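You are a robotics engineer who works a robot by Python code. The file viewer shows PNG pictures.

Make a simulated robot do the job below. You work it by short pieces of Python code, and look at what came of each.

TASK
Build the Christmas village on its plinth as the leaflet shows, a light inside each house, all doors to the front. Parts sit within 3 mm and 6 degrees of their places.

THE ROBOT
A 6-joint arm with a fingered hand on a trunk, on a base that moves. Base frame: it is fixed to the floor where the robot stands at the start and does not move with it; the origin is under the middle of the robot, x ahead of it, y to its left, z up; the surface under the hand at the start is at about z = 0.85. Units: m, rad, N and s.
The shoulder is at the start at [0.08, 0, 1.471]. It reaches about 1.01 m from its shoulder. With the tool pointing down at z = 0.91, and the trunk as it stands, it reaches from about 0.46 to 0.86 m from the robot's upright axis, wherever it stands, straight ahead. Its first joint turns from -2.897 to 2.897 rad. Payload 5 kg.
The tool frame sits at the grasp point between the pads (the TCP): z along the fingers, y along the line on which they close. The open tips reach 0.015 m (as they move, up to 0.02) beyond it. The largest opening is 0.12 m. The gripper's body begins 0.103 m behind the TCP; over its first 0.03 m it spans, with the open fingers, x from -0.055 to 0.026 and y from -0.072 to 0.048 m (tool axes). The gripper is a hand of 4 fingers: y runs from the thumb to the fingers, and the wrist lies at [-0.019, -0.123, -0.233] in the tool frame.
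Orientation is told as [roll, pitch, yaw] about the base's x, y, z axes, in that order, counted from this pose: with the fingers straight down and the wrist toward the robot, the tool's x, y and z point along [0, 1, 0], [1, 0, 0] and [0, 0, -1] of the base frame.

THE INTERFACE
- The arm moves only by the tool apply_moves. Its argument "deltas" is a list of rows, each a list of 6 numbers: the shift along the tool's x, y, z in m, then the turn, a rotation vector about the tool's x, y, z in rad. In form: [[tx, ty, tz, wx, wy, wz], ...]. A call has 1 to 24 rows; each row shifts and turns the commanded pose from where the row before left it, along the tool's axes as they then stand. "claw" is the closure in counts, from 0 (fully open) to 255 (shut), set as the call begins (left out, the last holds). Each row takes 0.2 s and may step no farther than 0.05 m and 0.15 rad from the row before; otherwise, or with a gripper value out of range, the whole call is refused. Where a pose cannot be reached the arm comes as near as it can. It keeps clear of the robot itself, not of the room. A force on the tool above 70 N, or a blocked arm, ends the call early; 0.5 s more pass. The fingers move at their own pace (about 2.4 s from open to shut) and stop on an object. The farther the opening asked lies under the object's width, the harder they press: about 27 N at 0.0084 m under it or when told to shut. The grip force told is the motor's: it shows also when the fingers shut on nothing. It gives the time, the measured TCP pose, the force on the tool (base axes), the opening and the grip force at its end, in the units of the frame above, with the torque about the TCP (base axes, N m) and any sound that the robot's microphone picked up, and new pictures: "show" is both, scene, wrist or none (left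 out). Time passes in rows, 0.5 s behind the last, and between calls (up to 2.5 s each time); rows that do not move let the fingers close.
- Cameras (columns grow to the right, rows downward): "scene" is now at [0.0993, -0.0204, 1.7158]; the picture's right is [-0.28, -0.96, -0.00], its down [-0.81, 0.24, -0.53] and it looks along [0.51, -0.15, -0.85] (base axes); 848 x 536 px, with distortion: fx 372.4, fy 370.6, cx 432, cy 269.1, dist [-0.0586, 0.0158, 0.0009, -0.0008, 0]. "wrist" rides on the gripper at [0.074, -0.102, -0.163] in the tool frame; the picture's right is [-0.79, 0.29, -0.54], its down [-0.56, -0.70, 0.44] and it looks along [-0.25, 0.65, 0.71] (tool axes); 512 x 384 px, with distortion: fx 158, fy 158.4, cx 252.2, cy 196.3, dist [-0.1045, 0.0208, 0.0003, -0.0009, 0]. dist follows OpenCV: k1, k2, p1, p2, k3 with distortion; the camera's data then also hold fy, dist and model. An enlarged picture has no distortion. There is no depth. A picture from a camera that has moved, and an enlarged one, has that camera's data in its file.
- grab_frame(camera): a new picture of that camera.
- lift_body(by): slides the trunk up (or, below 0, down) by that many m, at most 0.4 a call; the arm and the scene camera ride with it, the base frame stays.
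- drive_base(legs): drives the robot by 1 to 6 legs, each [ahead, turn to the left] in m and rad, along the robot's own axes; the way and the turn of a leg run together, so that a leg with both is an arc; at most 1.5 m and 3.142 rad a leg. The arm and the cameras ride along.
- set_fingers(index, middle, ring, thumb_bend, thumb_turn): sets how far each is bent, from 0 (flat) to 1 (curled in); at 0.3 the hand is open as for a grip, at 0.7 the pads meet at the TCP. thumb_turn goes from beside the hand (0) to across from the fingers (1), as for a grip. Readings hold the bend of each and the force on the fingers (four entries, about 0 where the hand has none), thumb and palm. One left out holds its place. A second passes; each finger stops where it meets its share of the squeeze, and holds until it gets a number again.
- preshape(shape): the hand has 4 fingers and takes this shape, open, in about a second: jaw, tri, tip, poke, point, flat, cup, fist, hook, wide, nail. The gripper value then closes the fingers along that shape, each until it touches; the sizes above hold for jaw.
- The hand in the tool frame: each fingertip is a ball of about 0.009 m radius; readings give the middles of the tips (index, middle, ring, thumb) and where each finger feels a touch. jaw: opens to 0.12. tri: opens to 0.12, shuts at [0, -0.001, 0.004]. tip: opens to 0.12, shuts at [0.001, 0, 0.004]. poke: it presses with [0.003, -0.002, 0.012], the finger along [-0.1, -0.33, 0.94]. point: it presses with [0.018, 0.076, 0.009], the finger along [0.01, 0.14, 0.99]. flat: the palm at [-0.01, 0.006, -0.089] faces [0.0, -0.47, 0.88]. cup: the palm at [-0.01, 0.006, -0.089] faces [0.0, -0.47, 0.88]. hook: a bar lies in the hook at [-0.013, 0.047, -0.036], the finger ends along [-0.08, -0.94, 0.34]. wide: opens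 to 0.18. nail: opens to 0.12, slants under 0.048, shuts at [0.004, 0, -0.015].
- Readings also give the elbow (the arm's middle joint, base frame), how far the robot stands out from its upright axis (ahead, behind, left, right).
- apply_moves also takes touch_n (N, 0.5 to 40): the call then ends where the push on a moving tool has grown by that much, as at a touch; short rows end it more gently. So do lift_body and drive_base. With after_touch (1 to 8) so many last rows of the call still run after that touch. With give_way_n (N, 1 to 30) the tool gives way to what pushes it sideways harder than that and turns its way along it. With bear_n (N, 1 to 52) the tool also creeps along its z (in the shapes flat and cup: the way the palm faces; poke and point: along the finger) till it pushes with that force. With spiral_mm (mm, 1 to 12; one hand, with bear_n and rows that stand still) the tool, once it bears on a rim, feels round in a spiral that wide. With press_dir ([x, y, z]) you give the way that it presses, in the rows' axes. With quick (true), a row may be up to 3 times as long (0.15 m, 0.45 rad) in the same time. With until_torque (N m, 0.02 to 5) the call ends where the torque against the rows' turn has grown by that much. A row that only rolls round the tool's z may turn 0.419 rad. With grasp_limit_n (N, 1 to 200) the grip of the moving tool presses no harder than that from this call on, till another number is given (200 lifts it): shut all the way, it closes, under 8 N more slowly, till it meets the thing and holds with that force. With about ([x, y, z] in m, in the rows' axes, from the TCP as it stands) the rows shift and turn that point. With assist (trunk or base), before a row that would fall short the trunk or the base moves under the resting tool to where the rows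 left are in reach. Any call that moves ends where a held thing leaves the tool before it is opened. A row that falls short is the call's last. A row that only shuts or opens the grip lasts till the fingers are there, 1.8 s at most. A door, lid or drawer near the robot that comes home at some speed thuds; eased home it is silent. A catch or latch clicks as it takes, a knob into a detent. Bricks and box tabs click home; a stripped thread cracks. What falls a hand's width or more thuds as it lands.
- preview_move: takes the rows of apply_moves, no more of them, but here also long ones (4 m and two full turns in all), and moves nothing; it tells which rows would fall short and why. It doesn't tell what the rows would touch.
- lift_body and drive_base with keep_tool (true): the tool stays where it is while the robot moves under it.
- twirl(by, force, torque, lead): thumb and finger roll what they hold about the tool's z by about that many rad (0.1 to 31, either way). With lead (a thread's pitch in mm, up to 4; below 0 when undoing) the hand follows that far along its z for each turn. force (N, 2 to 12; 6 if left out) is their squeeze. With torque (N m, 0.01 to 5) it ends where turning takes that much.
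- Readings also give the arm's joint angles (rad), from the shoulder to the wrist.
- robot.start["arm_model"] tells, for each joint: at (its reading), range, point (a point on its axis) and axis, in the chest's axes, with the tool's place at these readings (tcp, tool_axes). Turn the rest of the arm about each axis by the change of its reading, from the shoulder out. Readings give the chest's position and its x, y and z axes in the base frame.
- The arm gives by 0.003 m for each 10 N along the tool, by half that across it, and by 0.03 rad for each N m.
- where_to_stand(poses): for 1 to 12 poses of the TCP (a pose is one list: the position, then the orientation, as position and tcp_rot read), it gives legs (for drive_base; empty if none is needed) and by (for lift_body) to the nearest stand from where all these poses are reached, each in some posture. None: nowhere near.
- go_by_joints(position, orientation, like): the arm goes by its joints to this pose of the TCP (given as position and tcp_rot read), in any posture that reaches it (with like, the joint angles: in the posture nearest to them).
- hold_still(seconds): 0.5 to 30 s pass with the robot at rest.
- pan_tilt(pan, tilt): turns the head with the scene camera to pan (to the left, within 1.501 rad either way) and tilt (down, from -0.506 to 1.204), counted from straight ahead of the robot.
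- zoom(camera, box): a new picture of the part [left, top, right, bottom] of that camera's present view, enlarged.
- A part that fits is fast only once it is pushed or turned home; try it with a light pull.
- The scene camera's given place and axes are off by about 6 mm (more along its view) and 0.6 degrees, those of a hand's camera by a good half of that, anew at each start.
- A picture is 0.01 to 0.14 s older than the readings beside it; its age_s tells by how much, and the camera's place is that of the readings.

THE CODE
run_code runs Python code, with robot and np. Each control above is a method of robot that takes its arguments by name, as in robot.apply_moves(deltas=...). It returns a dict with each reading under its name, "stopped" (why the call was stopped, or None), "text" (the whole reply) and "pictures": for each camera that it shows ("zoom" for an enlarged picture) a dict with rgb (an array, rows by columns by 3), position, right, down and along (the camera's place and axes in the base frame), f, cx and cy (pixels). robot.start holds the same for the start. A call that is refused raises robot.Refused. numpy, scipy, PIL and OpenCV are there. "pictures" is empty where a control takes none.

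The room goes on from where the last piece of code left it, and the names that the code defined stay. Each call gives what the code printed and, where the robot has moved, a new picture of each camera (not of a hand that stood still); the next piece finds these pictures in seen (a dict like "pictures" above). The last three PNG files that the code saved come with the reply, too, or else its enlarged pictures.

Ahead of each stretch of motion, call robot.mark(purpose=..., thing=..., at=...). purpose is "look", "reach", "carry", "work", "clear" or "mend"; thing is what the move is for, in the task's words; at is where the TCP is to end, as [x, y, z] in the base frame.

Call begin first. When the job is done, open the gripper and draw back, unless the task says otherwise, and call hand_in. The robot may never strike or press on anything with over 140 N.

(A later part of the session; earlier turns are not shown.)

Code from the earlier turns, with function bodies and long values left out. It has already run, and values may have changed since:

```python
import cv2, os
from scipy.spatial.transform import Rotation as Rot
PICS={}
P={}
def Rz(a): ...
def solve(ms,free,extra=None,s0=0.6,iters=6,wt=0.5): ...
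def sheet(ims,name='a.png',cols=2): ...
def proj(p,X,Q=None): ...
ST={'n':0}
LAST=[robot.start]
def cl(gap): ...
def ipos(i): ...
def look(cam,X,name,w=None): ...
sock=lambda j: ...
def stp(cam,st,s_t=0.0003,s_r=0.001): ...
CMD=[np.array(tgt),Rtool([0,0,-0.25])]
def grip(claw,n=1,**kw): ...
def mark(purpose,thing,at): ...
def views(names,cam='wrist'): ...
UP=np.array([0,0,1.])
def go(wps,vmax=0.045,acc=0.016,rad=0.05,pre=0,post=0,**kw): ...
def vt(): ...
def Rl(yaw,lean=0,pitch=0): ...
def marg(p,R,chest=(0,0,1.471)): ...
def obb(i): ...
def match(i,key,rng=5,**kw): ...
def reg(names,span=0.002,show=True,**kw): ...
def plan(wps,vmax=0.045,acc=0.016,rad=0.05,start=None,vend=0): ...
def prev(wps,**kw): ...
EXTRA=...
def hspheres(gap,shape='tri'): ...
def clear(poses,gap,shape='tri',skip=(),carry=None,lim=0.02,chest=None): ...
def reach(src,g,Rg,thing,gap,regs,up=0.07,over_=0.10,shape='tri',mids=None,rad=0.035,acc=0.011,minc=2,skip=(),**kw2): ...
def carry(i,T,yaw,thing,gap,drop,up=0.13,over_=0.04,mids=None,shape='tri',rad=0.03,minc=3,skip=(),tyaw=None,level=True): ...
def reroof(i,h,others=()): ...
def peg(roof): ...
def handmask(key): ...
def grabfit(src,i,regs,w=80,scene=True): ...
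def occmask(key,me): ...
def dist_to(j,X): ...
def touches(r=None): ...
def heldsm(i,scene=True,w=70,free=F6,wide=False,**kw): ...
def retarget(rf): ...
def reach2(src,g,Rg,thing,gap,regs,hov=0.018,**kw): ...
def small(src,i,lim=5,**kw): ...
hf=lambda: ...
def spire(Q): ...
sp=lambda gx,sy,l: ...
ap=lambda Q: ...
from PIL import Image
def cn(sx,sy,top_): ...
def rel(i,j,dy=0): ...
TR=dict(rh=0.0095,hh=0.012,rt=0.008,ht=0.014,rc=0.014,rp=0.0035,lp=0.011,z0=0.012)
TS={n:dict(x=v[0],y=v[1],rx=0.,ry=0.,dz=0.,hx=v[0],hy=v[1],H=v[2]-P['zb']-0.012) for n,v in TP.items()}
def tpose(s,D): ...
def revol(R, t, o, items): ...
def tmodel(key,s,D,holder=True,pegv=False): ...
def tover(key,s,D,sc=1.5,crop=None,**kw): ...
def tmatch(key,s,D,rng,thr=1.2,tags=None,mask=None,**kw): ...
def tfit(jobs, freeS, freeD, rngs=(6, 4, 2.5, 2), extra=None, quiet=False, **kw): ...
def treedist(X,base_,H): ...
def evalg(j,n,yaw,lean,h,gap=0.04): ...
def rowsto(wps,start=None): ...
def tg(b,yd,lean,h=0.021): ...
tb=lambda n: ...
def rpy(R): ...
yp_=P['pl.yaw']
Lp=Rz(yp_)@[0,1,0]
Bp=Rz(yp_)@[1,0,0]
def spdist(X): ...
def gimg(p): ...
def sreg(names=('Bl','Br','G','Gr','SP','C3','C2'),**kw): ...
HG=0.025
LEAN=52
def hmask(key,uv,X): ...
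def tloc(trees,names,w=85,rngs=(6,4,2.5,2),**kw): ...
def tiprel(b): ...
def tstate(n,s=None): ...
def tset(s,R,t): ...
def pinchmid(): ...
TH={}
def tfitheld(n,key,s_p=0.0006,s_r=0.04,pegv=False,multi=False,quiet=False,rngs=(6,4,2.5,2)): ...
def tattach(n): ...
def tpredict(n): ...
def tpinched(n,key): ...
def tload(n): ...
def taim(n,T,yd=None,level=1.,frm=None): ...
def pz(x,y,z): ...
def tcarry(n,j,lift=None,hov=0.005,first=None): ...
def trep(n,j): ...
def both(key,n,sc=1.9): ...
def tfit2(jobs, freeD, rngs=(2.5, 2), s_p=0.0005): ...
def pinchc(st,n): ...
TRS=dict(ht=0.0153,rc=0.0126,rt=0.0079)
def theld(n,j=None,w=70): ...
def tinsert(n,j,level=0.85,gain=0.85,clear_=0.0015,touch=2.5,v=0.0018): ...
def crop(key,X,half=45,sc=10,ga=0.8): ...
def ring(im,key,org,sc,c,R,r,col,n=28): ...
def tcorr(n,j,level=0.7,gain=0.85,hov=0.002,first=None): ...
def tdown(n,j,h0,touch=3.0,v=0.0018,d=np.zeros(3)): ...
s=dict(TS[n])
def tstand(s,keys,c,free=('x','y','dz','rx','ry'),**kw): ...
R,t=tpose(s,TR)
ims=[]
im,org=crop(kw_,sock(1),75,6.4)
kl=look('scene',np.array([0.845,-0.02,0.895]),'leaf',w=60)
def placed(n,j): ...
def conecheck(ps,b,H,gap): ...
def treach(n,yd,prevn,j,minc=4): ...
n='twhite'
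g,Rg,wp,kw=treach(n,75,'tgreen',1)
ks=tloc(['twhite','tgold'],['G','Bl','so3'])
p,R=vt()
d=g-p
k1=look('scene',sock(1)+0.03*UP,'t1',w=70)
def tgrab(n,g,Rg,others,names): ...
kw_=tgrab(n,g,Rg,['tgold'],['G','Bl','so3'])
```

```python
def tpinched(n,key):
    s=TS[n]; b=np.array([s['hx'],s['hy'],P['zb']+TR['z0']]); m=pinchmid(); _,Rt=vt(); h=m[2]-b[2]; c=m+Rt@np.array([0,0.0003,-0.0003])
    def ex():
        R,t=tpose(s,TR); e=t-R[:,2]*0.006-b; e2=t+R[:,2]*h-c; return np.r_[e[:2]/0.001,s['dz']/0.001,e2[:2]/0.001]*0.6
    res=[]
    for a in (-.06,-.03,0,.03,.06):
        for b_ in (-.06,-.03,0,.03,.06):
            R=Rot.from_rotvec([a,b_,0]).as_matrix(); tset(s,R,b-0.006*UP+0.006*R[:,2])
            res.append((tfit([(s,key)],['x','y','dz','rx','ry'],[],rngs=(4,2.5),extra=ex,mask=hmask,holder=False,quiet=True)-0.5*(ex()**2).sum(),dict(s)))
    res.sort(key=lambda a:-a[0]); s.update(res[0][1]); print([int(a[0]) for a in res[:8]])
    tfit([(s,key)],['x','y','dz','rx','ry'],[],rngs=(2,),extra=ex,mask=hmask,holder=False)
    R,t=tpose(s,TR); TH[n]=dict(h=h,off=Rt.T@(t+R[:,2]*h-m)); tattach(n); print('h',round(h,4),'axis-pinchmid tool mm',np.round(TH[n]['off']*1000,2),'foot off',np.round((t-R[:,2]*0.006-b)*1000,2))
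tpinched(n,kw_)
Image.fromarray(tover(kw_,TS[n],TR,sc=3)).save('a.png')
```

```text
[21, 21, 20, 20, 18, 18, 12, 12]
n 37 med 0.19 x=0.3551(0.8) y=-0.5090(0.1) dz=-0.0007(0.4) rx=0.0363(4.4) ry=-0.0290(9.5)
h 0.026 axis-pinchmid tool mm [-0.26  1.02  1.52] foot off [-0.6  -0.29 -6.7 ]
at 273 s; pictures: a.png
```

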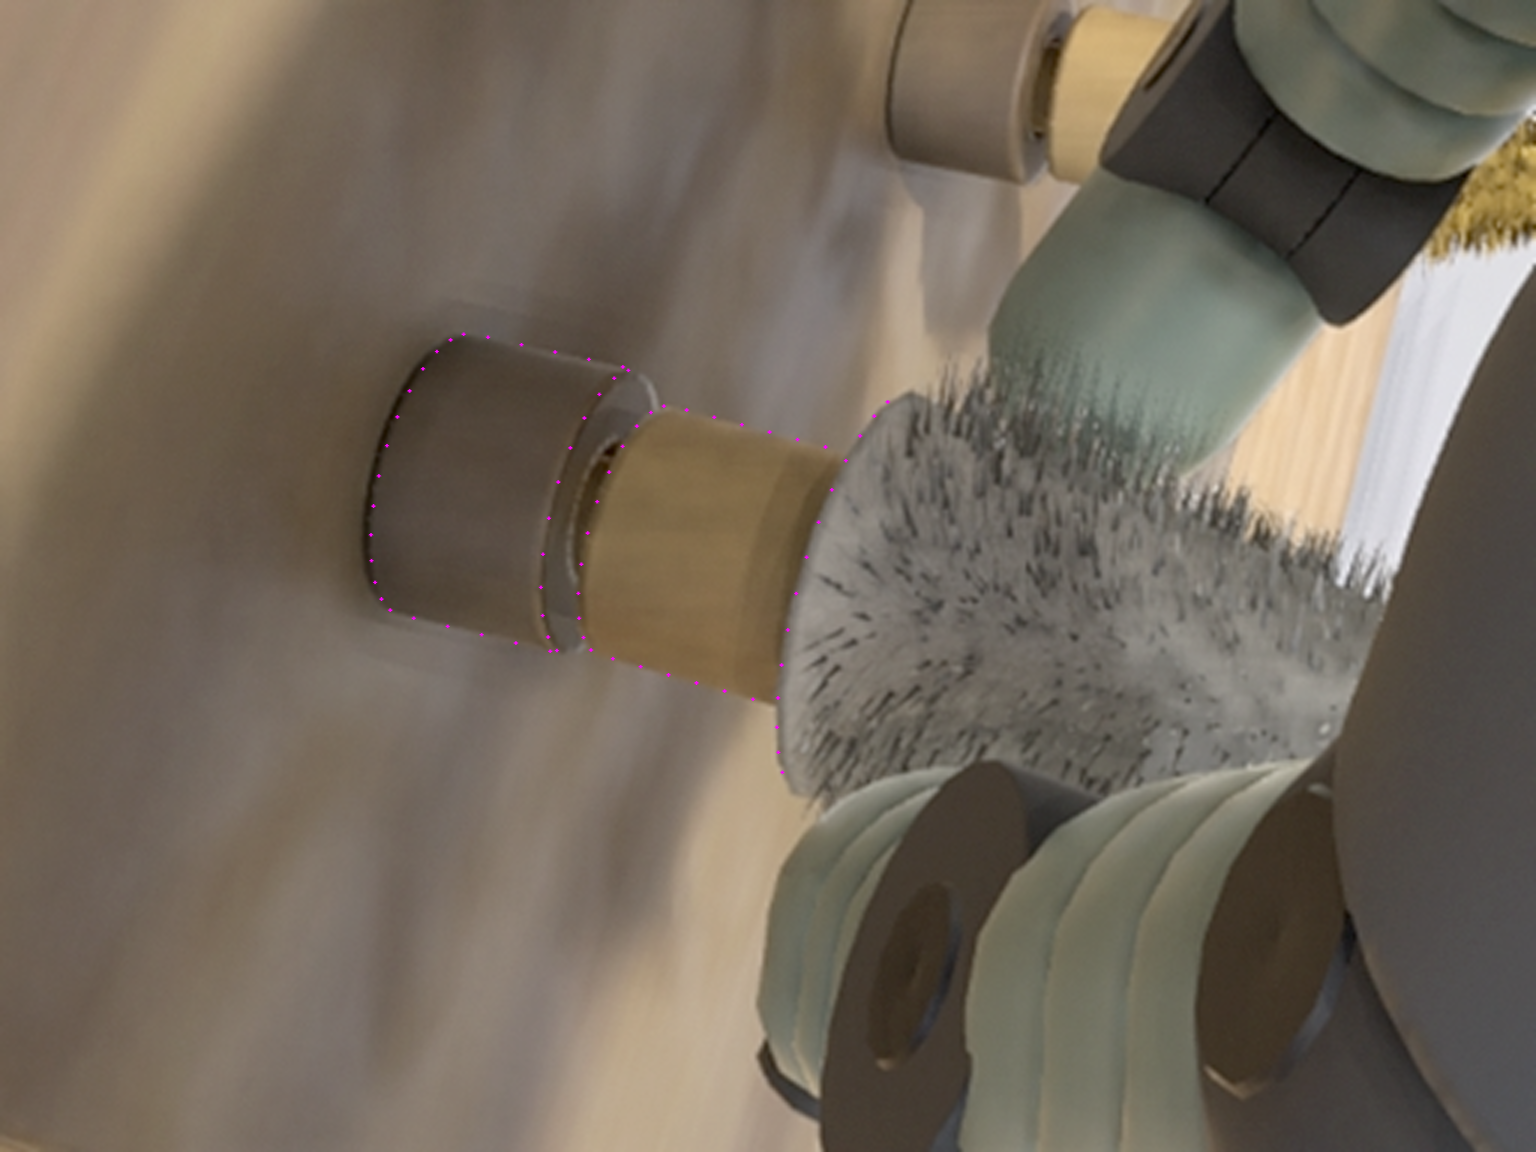

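```python
TH[n]['off']=np.array([-0.00015,0.00065,0.0006])
def tcarry(n,j,first,lift=0.046,hov=0.005,level=0.85,bias=(0,0)):
    off=vt()[0]-CMD[0]; p,R=taim(n,sock(j)+hov*UP+Rz(yp_)@[bias[0],bias[1],0],yd=90,level=level); yj=P[f'k{j}']
    Rm=Rz(-np.radians(10))@R
    wp=[(CMD[0]+lift*UP,CMD[1])]+[(q-off,Rm) for q in first]+[(pz(-0.088,yj-0.035,p[2]+off[2]+0.012)-off,R),(p+0.008*UP,R),(p,R)]; kw=dict(vmax=0.045,acc=0.008,rad=0.025)
    rows,ps=plan(wp,start=tuple(CMD),**kw); ok=prev(wp,**kw); print('first rows',[np.round((q-CMD[0])*1000,1) for q,_ in ps[:4]])
    c=clear([(q+off,S) for q,S in [tuple(CMD)]+ps],0.026,'tip',(n,),tload(n),lim=0.03)
    assert ok and all(v[0]>=5 for v in c.values()); return wp,kw
wp,kw=tcarry(n,2,[pz(-0.09,-0.50,0.962)])
mark('carry','white tree',tg(sock(2),90,LEAN,HG)[0])
r=go(wp,**kw)
RG2=['so2','Wh','Bl','Wr','so3']
prs=reg(RG2); kw_=theld(n,2); print(LAST[0]['fingertips'][::3])
Image.fromarray(both(kw_,n,3)).save('a.png')
```

```text
17 every row is in reach
first rows [array([0. , 0. , 4.6]), array([ 0. ,  0. , 16.8]), array([-1.8,  2.8, 36.2]), array([-14.3,  22.7,  47.8])]
clearance {'Bl': (9, 'thumb', 17), 'Wh': (7, 'fing', 17), 'Wr': (12, 'fing', 16), 'pl': (18, 'load', 17), 'Br': (25, 'thumb', 16)}
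st103 t=276.5 pos [ 0.4389 -0.1246  0.9475] rot [-0.91   0.04   1.162] F [0.6, -0.2, 0.2] gap 0.0242 grip 6.7 ff [4.8, 0.0, 0.0, 0.0, 5.0, 0.1] stop 
  | touch: [[0.0024, 0.0112, 0.006], -, -, [0.0013, -0.0171, 0.0044]]
   rows 17 read-cmd mm [ 2.9 -1.8  0. ] mrad [-1.3 -1.7 -5.4]
scores [46, 45, 45, 43, 39, 36, 21, 15, 11] locate wrist 103 n 90 med 0.35 [ 0.6894 -0.9381  0.1121 -0.4875  1.0767  1.8049] sd [0.5  0.49 0.2  1.89 1.92 1.67]
[31, 31, 31, 31, 27, 23, 16]    pinch dev mm [ 0.24  0.1  -0.43] tilt deg [-0.68 -2.26]
cost 27.5 x=0.4424(0.2) y=-0.1281(0.0) dz=0.0409(0.1) rx=-0.0109(2.5) ry=-0.0387(3.5)
twhite peg tip - socket (back,left,up) mm [ 0.28 -0.52  5.38] top leans (back,left) deg [-2.28 -0.29]
[[0.001, 0.0174, 0.0047], [0.001, -0.0249, 0.0028]]
at 277 s; pictures: scene, wrist, a.png
```

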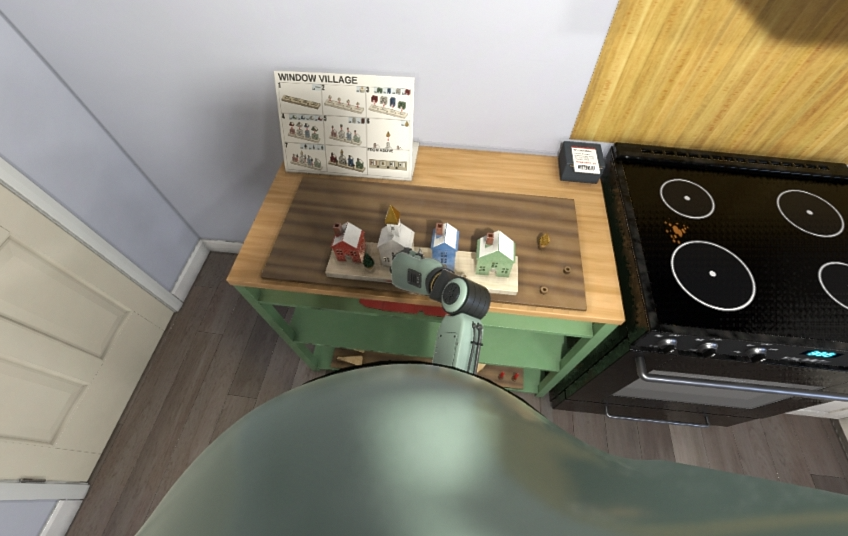

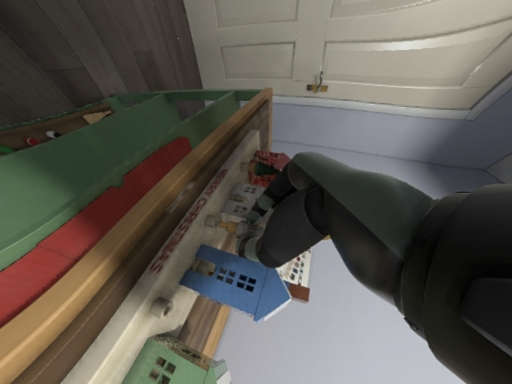

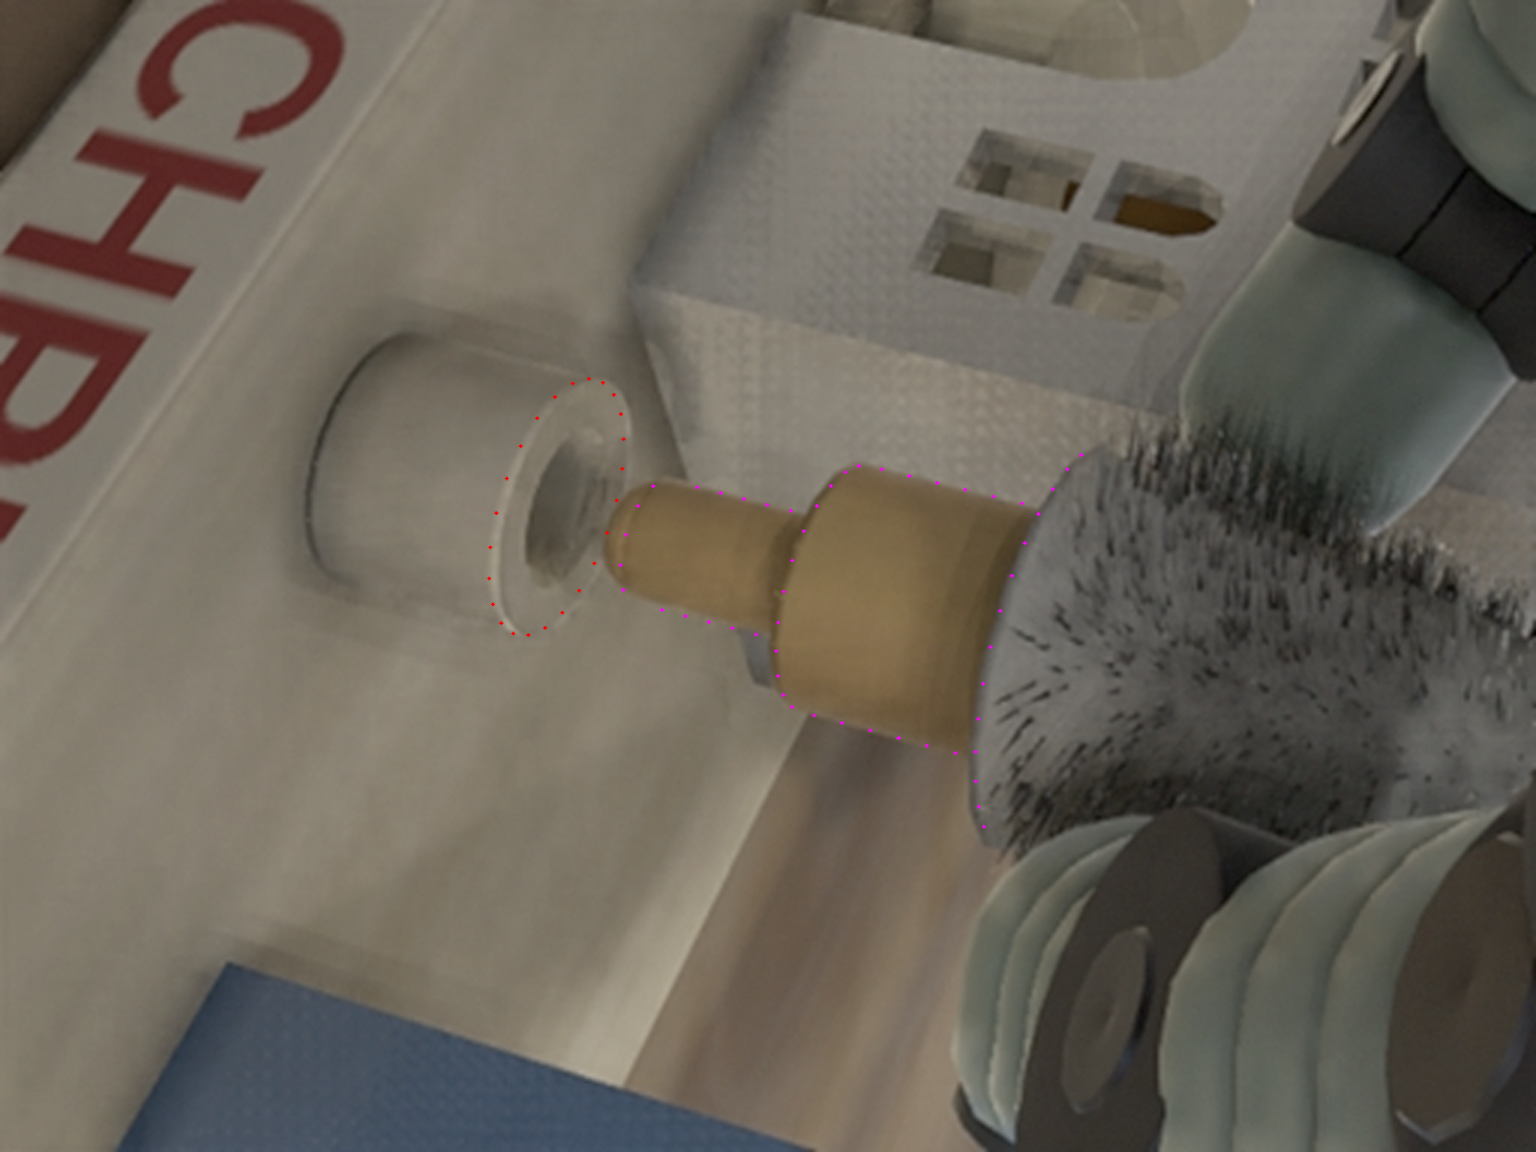

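```python
r=tdown(n,2,0.0054,d=0.0004*Lp+0.0004*Bp)
prs=reg(RG2); tpredict(n); trep(n,2); print(LAST[0]['fingertips'][::3])
kw_=look('wrist',sock(2)+0.006*UP,n,w=70)
Image.fromarray(both(kw_,n,3)).save('a.png')
```

```text
st104 t=279.6 pos [ 0.4393 -0.1226  0.9294] rot [-0.91   0.039  1.162] F [0.7, 0.3, 1.8] gap 0.0235 grip 6.2 ff [5.3, 0.1, 0.0, 0.0, 5.4, 0.0] stop stopped in row 13: the force on the tool changed by as much as was asked
  | touch: [[0.0019, 0.0119, 0.0059], -, -, [-0.0001, -0.016, 0.0037]]
   rows 14 read-cmd mm [2.8 0.  0. ] mrad [-0.3 -2.1 -5.4]
scores [32, 31, 29, 28, 27, 27, 26, 25, 25] locate wrist 104 n 71 med 0.59 [0.2576 0.5745 0.7911 0.853  1.3494 0.0732] sd [0.52 0.54 0.25 2.2  2.11 1.83]
twhite peg tip - socket (back,left,up) mm [  0.42   0.01 -14.49] top leans (back,left) deg [-2.31 -0.2 ]
[[0.001, 0.0174, 0.0047], [-0.0008, -0.0237, 0.0031]]
at 280 s; pictures: scene, wrist, a.png
```

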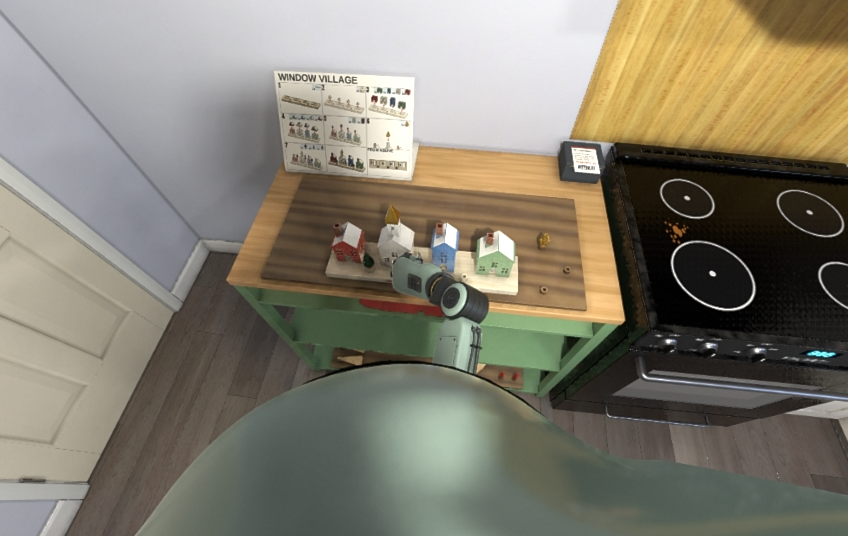

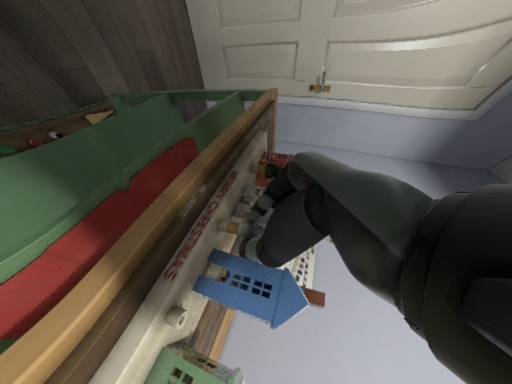

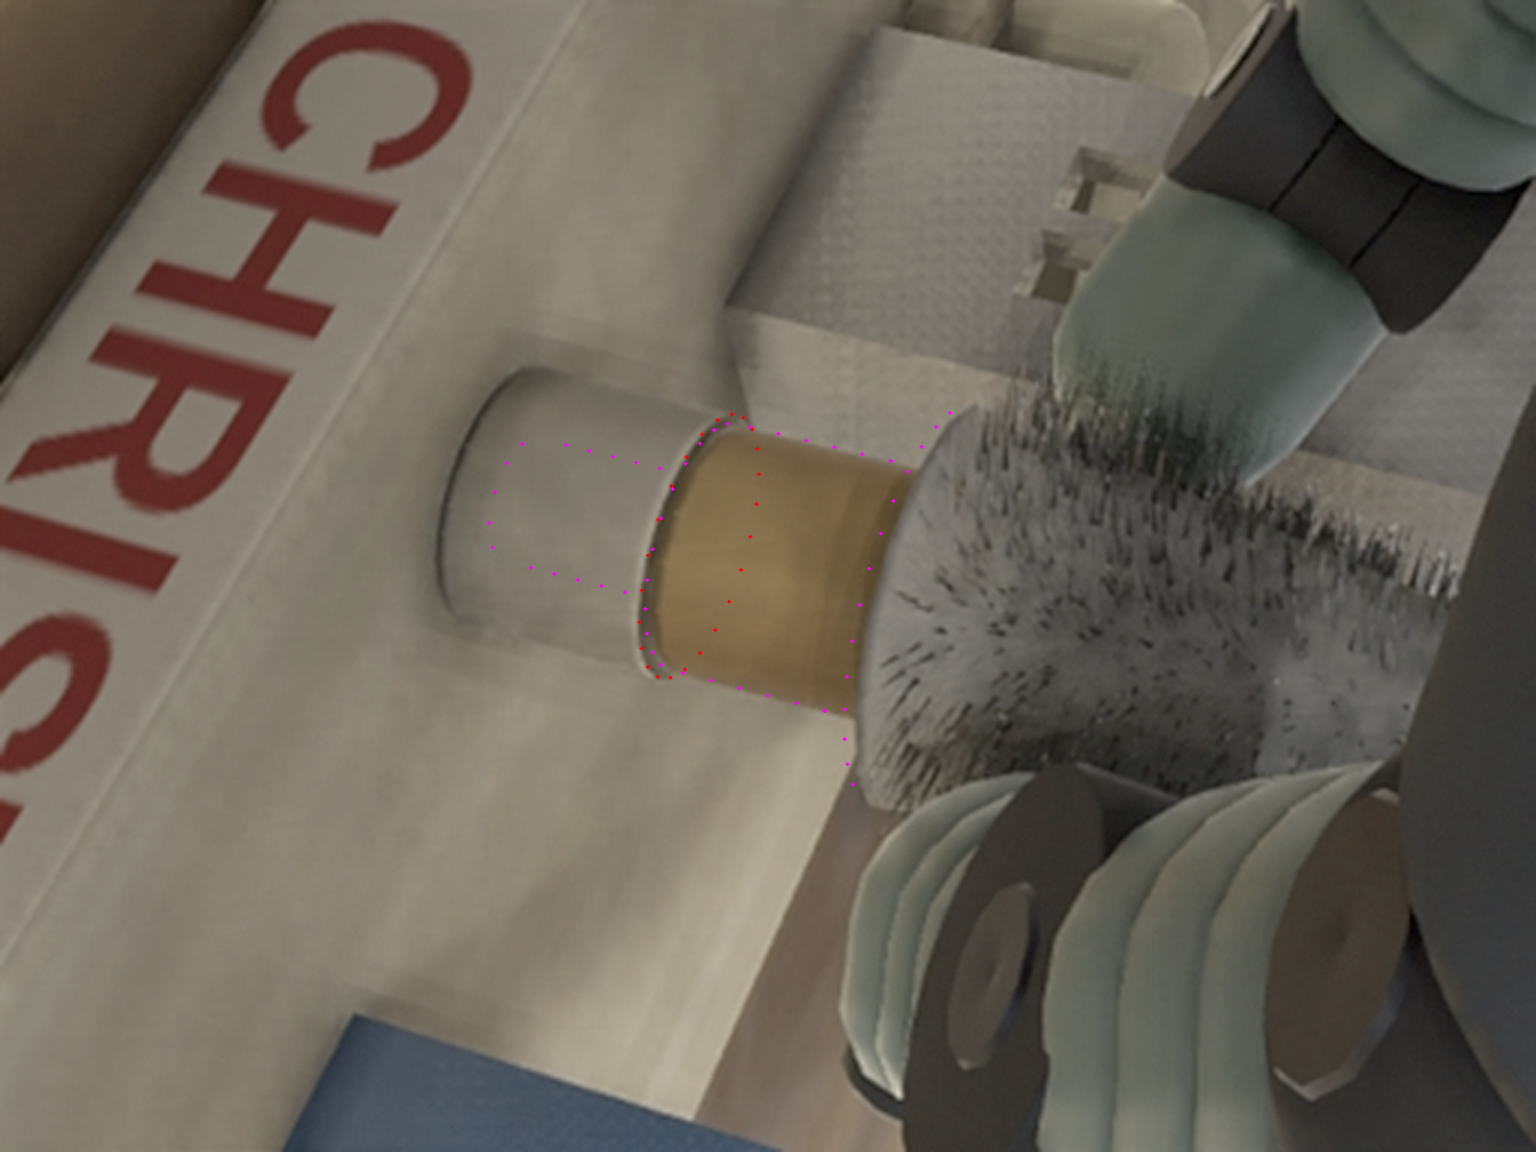

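```python
def treach(n,yd,prevn,j,ymid=-0.47,minc=4):
    g,Rg=tg(tb(n),yd,LEAN,HG); off=vt()[0]-CMD[0]; R0_=CMD[1]
    a=CMD[0]-0.045*Bp+0.022*UP
    wp=[(a,R0_),(pz(-0.10,ymid,0.962)-off,Rl(yp_+np.radians((90+2*yd)/3),LEAN)),(g-0.06*Rg[:,2]-off,Rg),(g-0.022*Rg[:,2]-off,Rg)]; kw=dict(vmax=0.046,acc=0.009,rad=0.022)
    rows,ps=plan(wp,start=tuple(CMD),**kw); ps=[(p+off,R) for p,R in [tuple(CMD)]+ps]
    ok=prev(wp,**kw); c=clear(ps,0.042,'tip',(n,prevn+'_p'),lim=0.03)
    print('placed tree',conecheck(ps,sock(j)+0.002*UP,TS[prevn]['H'],0.042),'next tree',conecheck(ps+[(g,Rg)],tb(n),TS[n]['H'],0.042)); clear([(g,Rg)]*2,0.042,'tip',(n,),lim=0.04)
    print(marg(g,Rg,chest=(-0.151,0,1.47)))
    return g,Rg,wp,kw,ok and all(v[0]>=minc for v in c.values())
placed('twhite',2); n='tgold'
for yd in (75,85): g,Rg,wp,kw,ok=treach(n,yd,'twhite',2,ymid=-0.52); print(yd,ok)
```

```text
17 every row is in reach
clearance {'Bl': (8, 'thumb', 0), 'Wh': (7, 'fing', 0), 'Wr': (25, 'ring', 0), 'L3': (28, 'thumb', 0), 'Gr': (6, 'fing', 14), 'pl': (30, 'fing', 0), 'G': (13, 'fing', 14)}
placed tree (np.float64(2.8), 'thumb', 0) next tree (np.float64(6.2), 'thumb', 18)
clearance {'Gr': (11, 'fing', 0), 'G': (17, 'fing', 0)}
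e0.0 el1.04 w-1.13 r1.03
75 True
17 every row is in reach
clearance {'Bl': (8, 'thumb', 0), 'Wh': (7, 'fing', 0), 'Wr': (25, 'ring', 0), 'L3': (28, 'thumb', 0), 'Gr': (18, 'fing', 14), 'pl': (30, 'fing', 0), 'G': (24, 'fing', 15)}
placed tree (np.float64(2.8), 'thumb', 0) next tree (np.float64(6.2), 'thumb', 18)
clearance {'Gr': (22, 'fing', 0), 'G': (28, 'fing', 0)}
e0.0 el0.84 w-1.27 r1.08
85 True
at 280 s; pictures: scene, wrist
```

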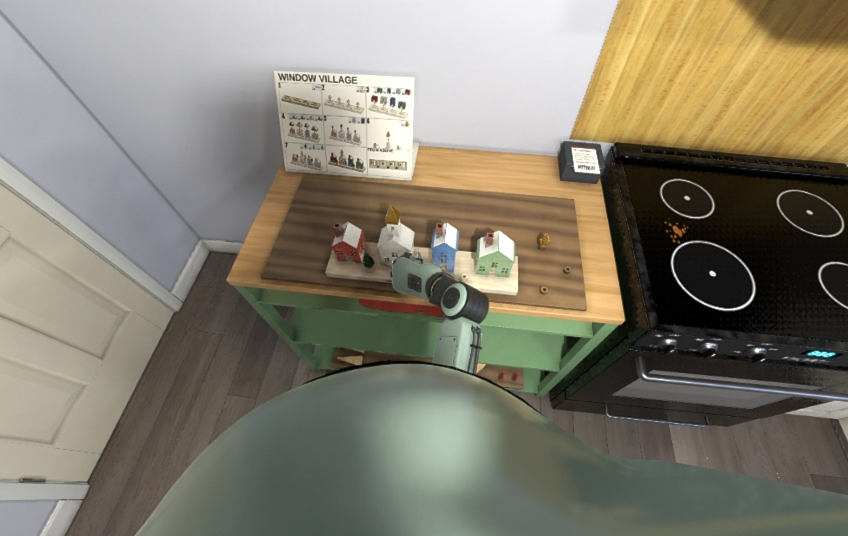

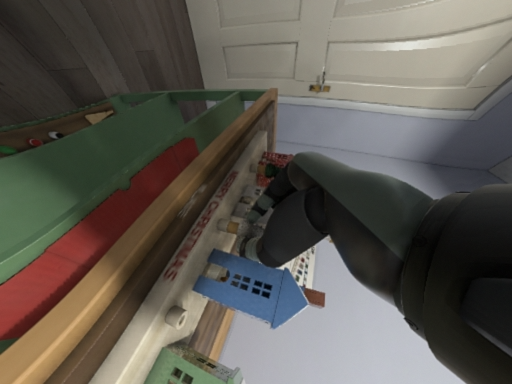

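```python
mark('reach','gold tree',g)
r=go(wp,pre=2,claw=cl(0.043),**kw)
TR.update(TRS); ks=tloc(['tgold'],['G','Gr','so3'])
p,R=vt(); d=g-p; print('d tool',d@Rg*1000, 'rot',Rot.from_matrix(Rg@R.T).as_rotvec()*1000)
k1=look('scene',sock(2)+0.04*UP,'t2',w=70)
sheet([tover(ks[0],TS[n],TR,sc=1.9),tover(k1,TS['twhite_p'],TR,sc=1.15,holder=False)],'a.png',2)
```

```text
st105 t=284.9 pos [ 0.4255 -0.4648  0.9205] rot [-0.904  0.001  1.081] F [0.8, -0.6, 0.8] gap 0.0427 grip 0.1 ff [0.0, 0.0, 0.1, 0.0, 0.0, 0.1] stop 
   rows 19 read-cmd mm [1.9 0.6 0.6] mrad [ 0.8  3.6 -2.4]
tloc n 140 73 med 0.52 0.65 [ 0.03  0.96  1.39  2.97 -2.6   1.49] sd [0.24 0.26 0.14 1.03 1.06 0.4 ]
d tool [ 1.2431 -0.6785 23.8421] rot [-1.2977 -5.9729 -1.3235]
at 285 s; pictures: scene, wrist, a.png
```

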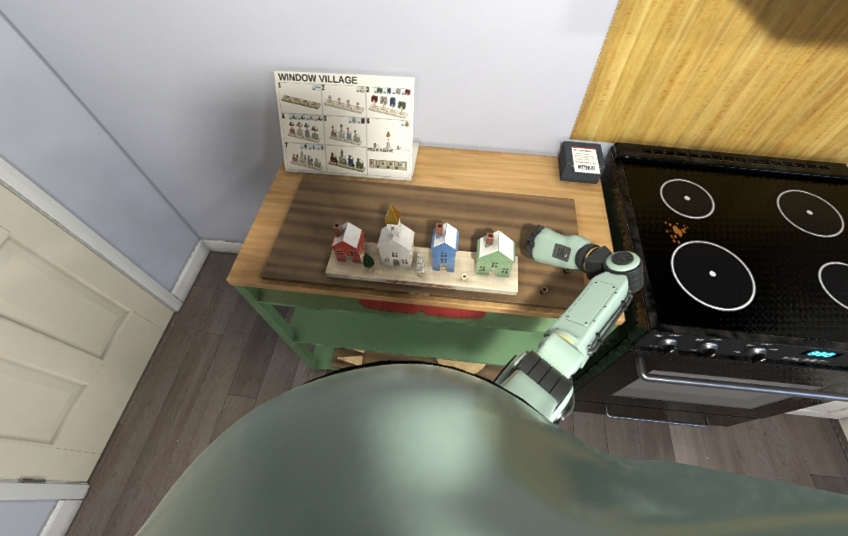

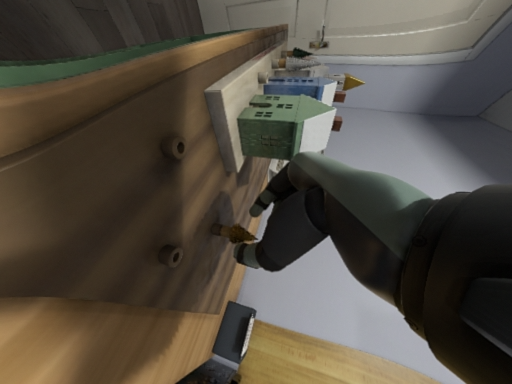

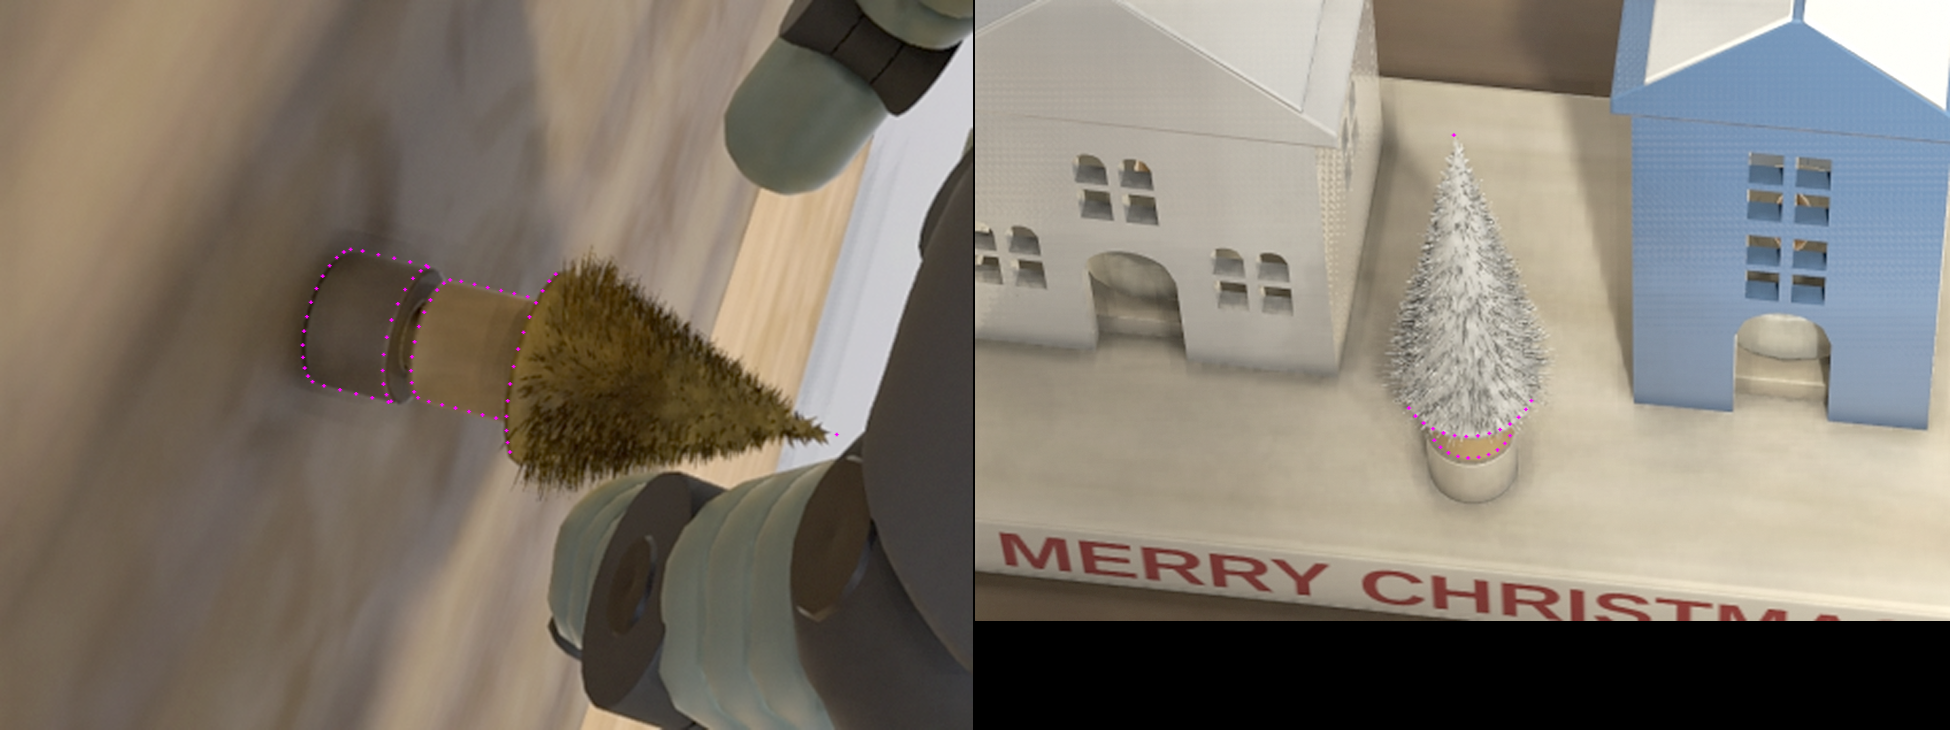

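```python
kw_=tgrab(n,g-0.0015*UP,Rg,[],['G','Gr','so3'])
Image.fromarray(tover(kw_,TS[n],TR,sc=3)).save('a.png')
```

```text
st106 t=286.5 pos [ 0.4428 -0.4741  0.9028] rot [-0.915  0.     1.081] F [0.6, 0.1, -0.8] gap 0.0427 grip 0.0 ff [0.1, 0.0, 0.0, 0.0, 0.0, 0.0] stop 
   rows 6 read-cmd mm [ 3.1 -0.8 -0.4] mrad [-2.2 -0.6 -1.1]
tloc n 154 71 med 0.74 0.56 [ 1.23  0.35 -0.22  1.51 -5.    3.01] sd [0.27 0.29 0.16 1.29 1.25 0.41]
tips (ahead,left,up) [[  2.7  32.5  21.9]
 [ -0.2 -30.9  23.8]]
st107 t=287.8 pos [ 0.4429 -0.4739  0.9031] rot [-0.915  0.     1.081] F [0.5, 1.0, 0.2] gap 0.0226 grip 5.9 ff [5.5, 0.1, 0.0, 0.0, 4.3, 0.0] stop 
  | mean force: [0.25, 0.2, 0.49] | touch: [[0.0039, 0.0107, 0.0067], -, -, [0.0019, -0.017, 0.0045]]
   tips [[0.0012, 0.0168, 0.0054], [-0.0115, -0.0045, -0.0581], [-0.033, -0.0077, -0.0698], [-0.0008, -0.0245, 0.0034]]
loc [ 1.14  0.47 -0.45  0.98 -5.25  3.11] 0.6977171646158676
[23, 23, 20, 20, 18, 18, 18, 14]
n 37 med 0.38 x=0.4461(0.6) y=-0.4769(0.1) dz=-0.0007(0.3) rx=0.0345(4.5) ry=-0.0284(9.6)
h 0.0224 axis-pinchmid tool mm [ 0.98  1.1  -0.12] foot off [ 0.75 -0.91 -6.67]
at 288 s; pictures: scene, wrist, a.png
```

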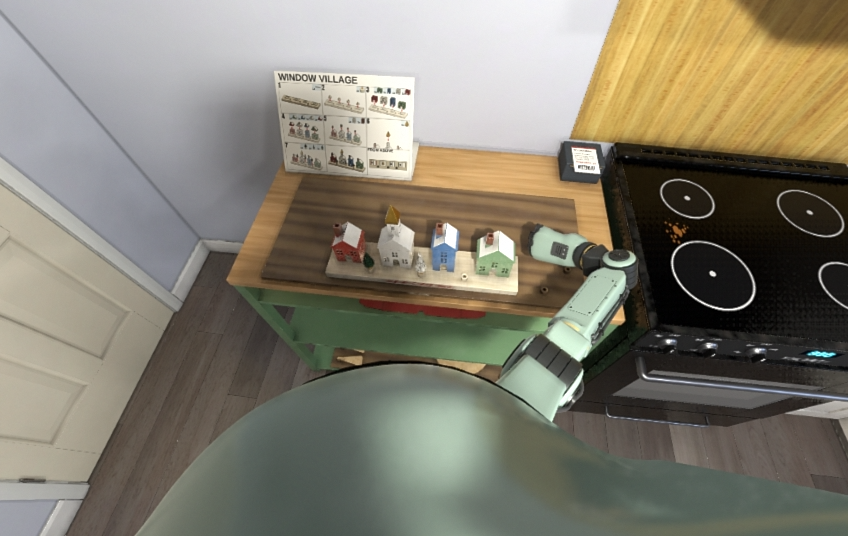

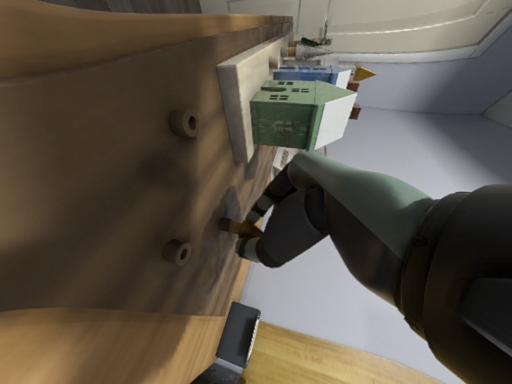

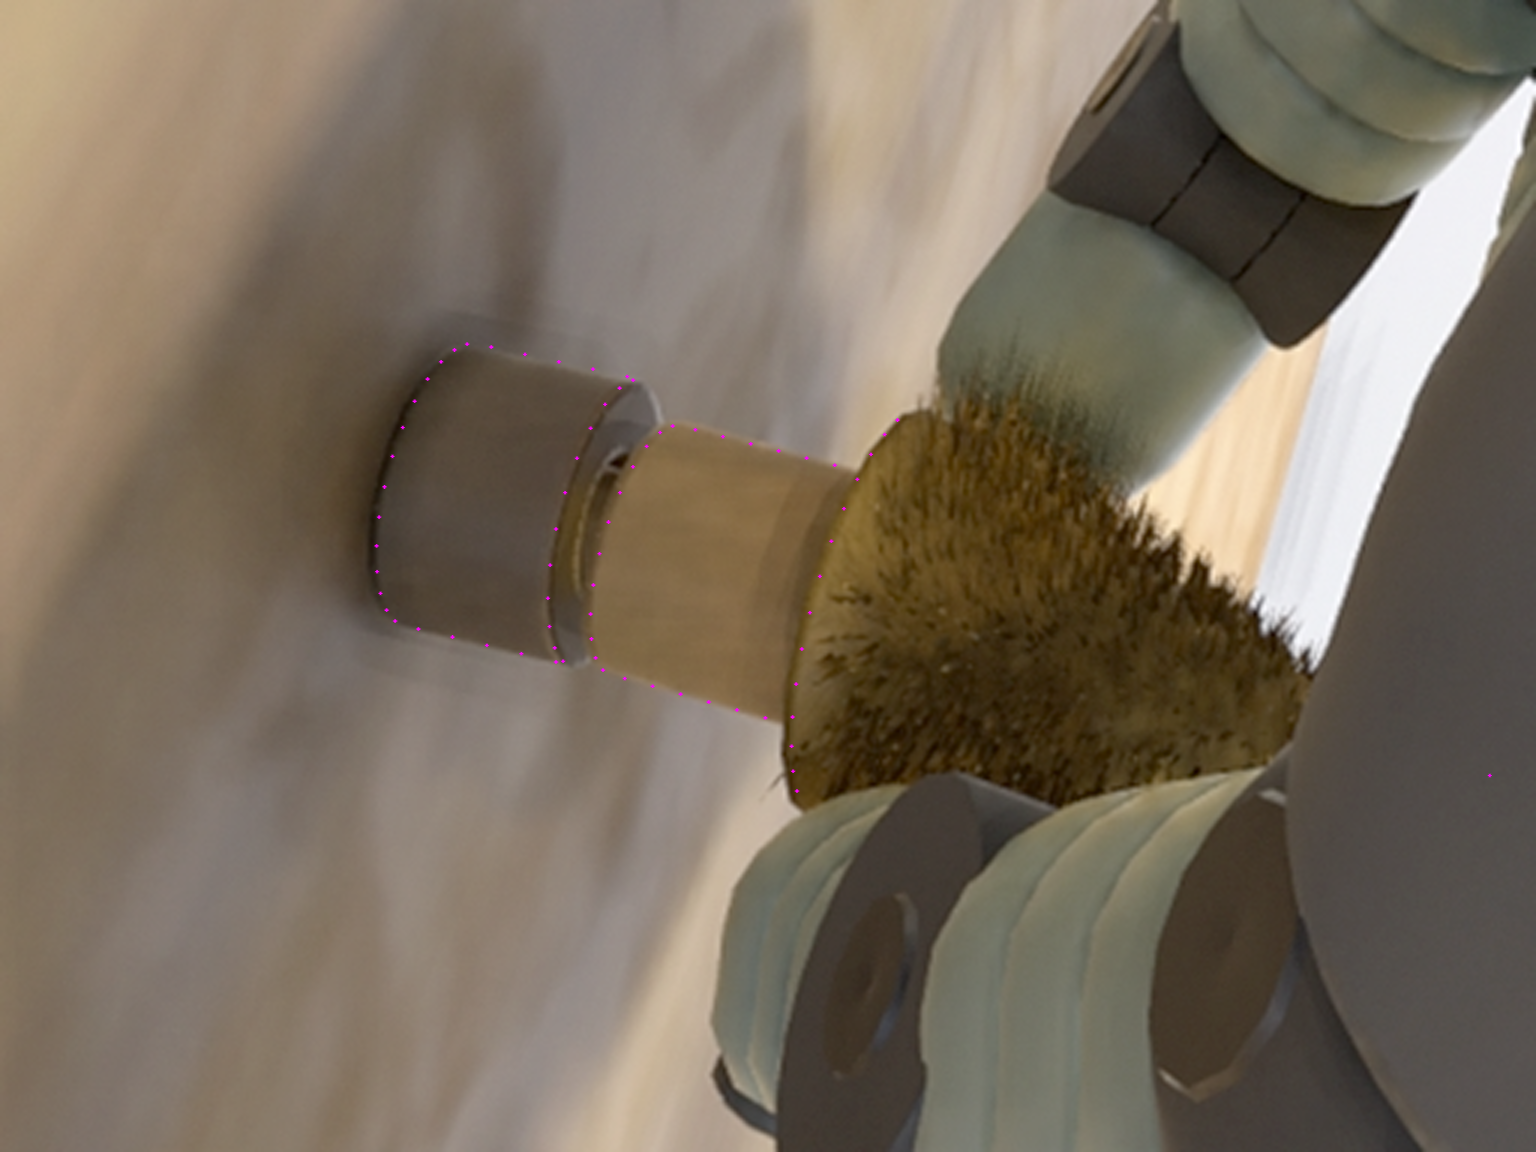

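```python
TH[n]['off']=np.array([0.0006,0.0007,-0.0002])
off=vt()[0]-CMD[0]; clear([(CMD[0]+off+s*UP,CMD[1]) for s in (0,0.015,0.03,0.05)],0.026,'tip',(n,),lim=0.04)
mark('carry','gold tree',tg(sock(3),90,LEAN,HG)[0])
r=go([(CMD[0]+0.03*UP,CMD[1])],vmax=0.009,acc=0.003)
prs=reg(['G','Gr','so3']); kw_=theld(n); print(LAST[0]['fingertips'][::3]); R,t=tpose(TS[n],TR); print('pinch height',(pinchmid()-t)@R[:,2],TH[n]['h'])
Image.fromarray(tover(kw_,TS[n],TR,sc=3,holder=False,pegv=True)).save('a.png')
```

```text
clearance {'Gr': (21, 'fing', 0), 'pl': (40, 'fing', 0), 'G': (26, 'fing', 0)}
st108 t=289.5 pos [ 0.441  -0.4745  0.9338] rot [-0.914 -0.002  1.082] F [-0.5, 0.8, 0.2] gap 0.02 grip 6.2 ff [5.3, 0.0, 0.0, 0.0, 5.8, 0.1] stop 
  | touch: [[0.0038, 0.011, 0.0058], -, -, [0.0013, -0.0175, 0.0059]]
   rows 7 read-cmd mm [ 1.3 -1.2  0.6] mrad [ 0.  -0.6 -0.1]
scores [90, 90, 90, 90, 89, 89, 55, 49, 40] locate wrist 108 n 169 med 0.42 [ 1.6427  0.4827 -0.2539  2.6054 -2.3425 -0.2347] sd [0.22 0.21 0.31 0.92 1.29 0.79]
[32, 30, 29, 29, 29, 28, 24]    pinch dev mm [-0.25 -0.75  0.  ] tilt deg [ 3.74 -3.17]
cost 23.6 x=0.4444(0.2) y=-0.4787(0.0) dz=0.0287(0.1) rx=0.0629(2.5) ry=-0.0534(3.7)
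[[0.002, 0.0176, 0.0051], [0.0001, -0.0249, 0.0039]]
pinch height 0.022811340709420366 0.022403361375226805
at 290 s; pictures: scene, wrist, a.png
```

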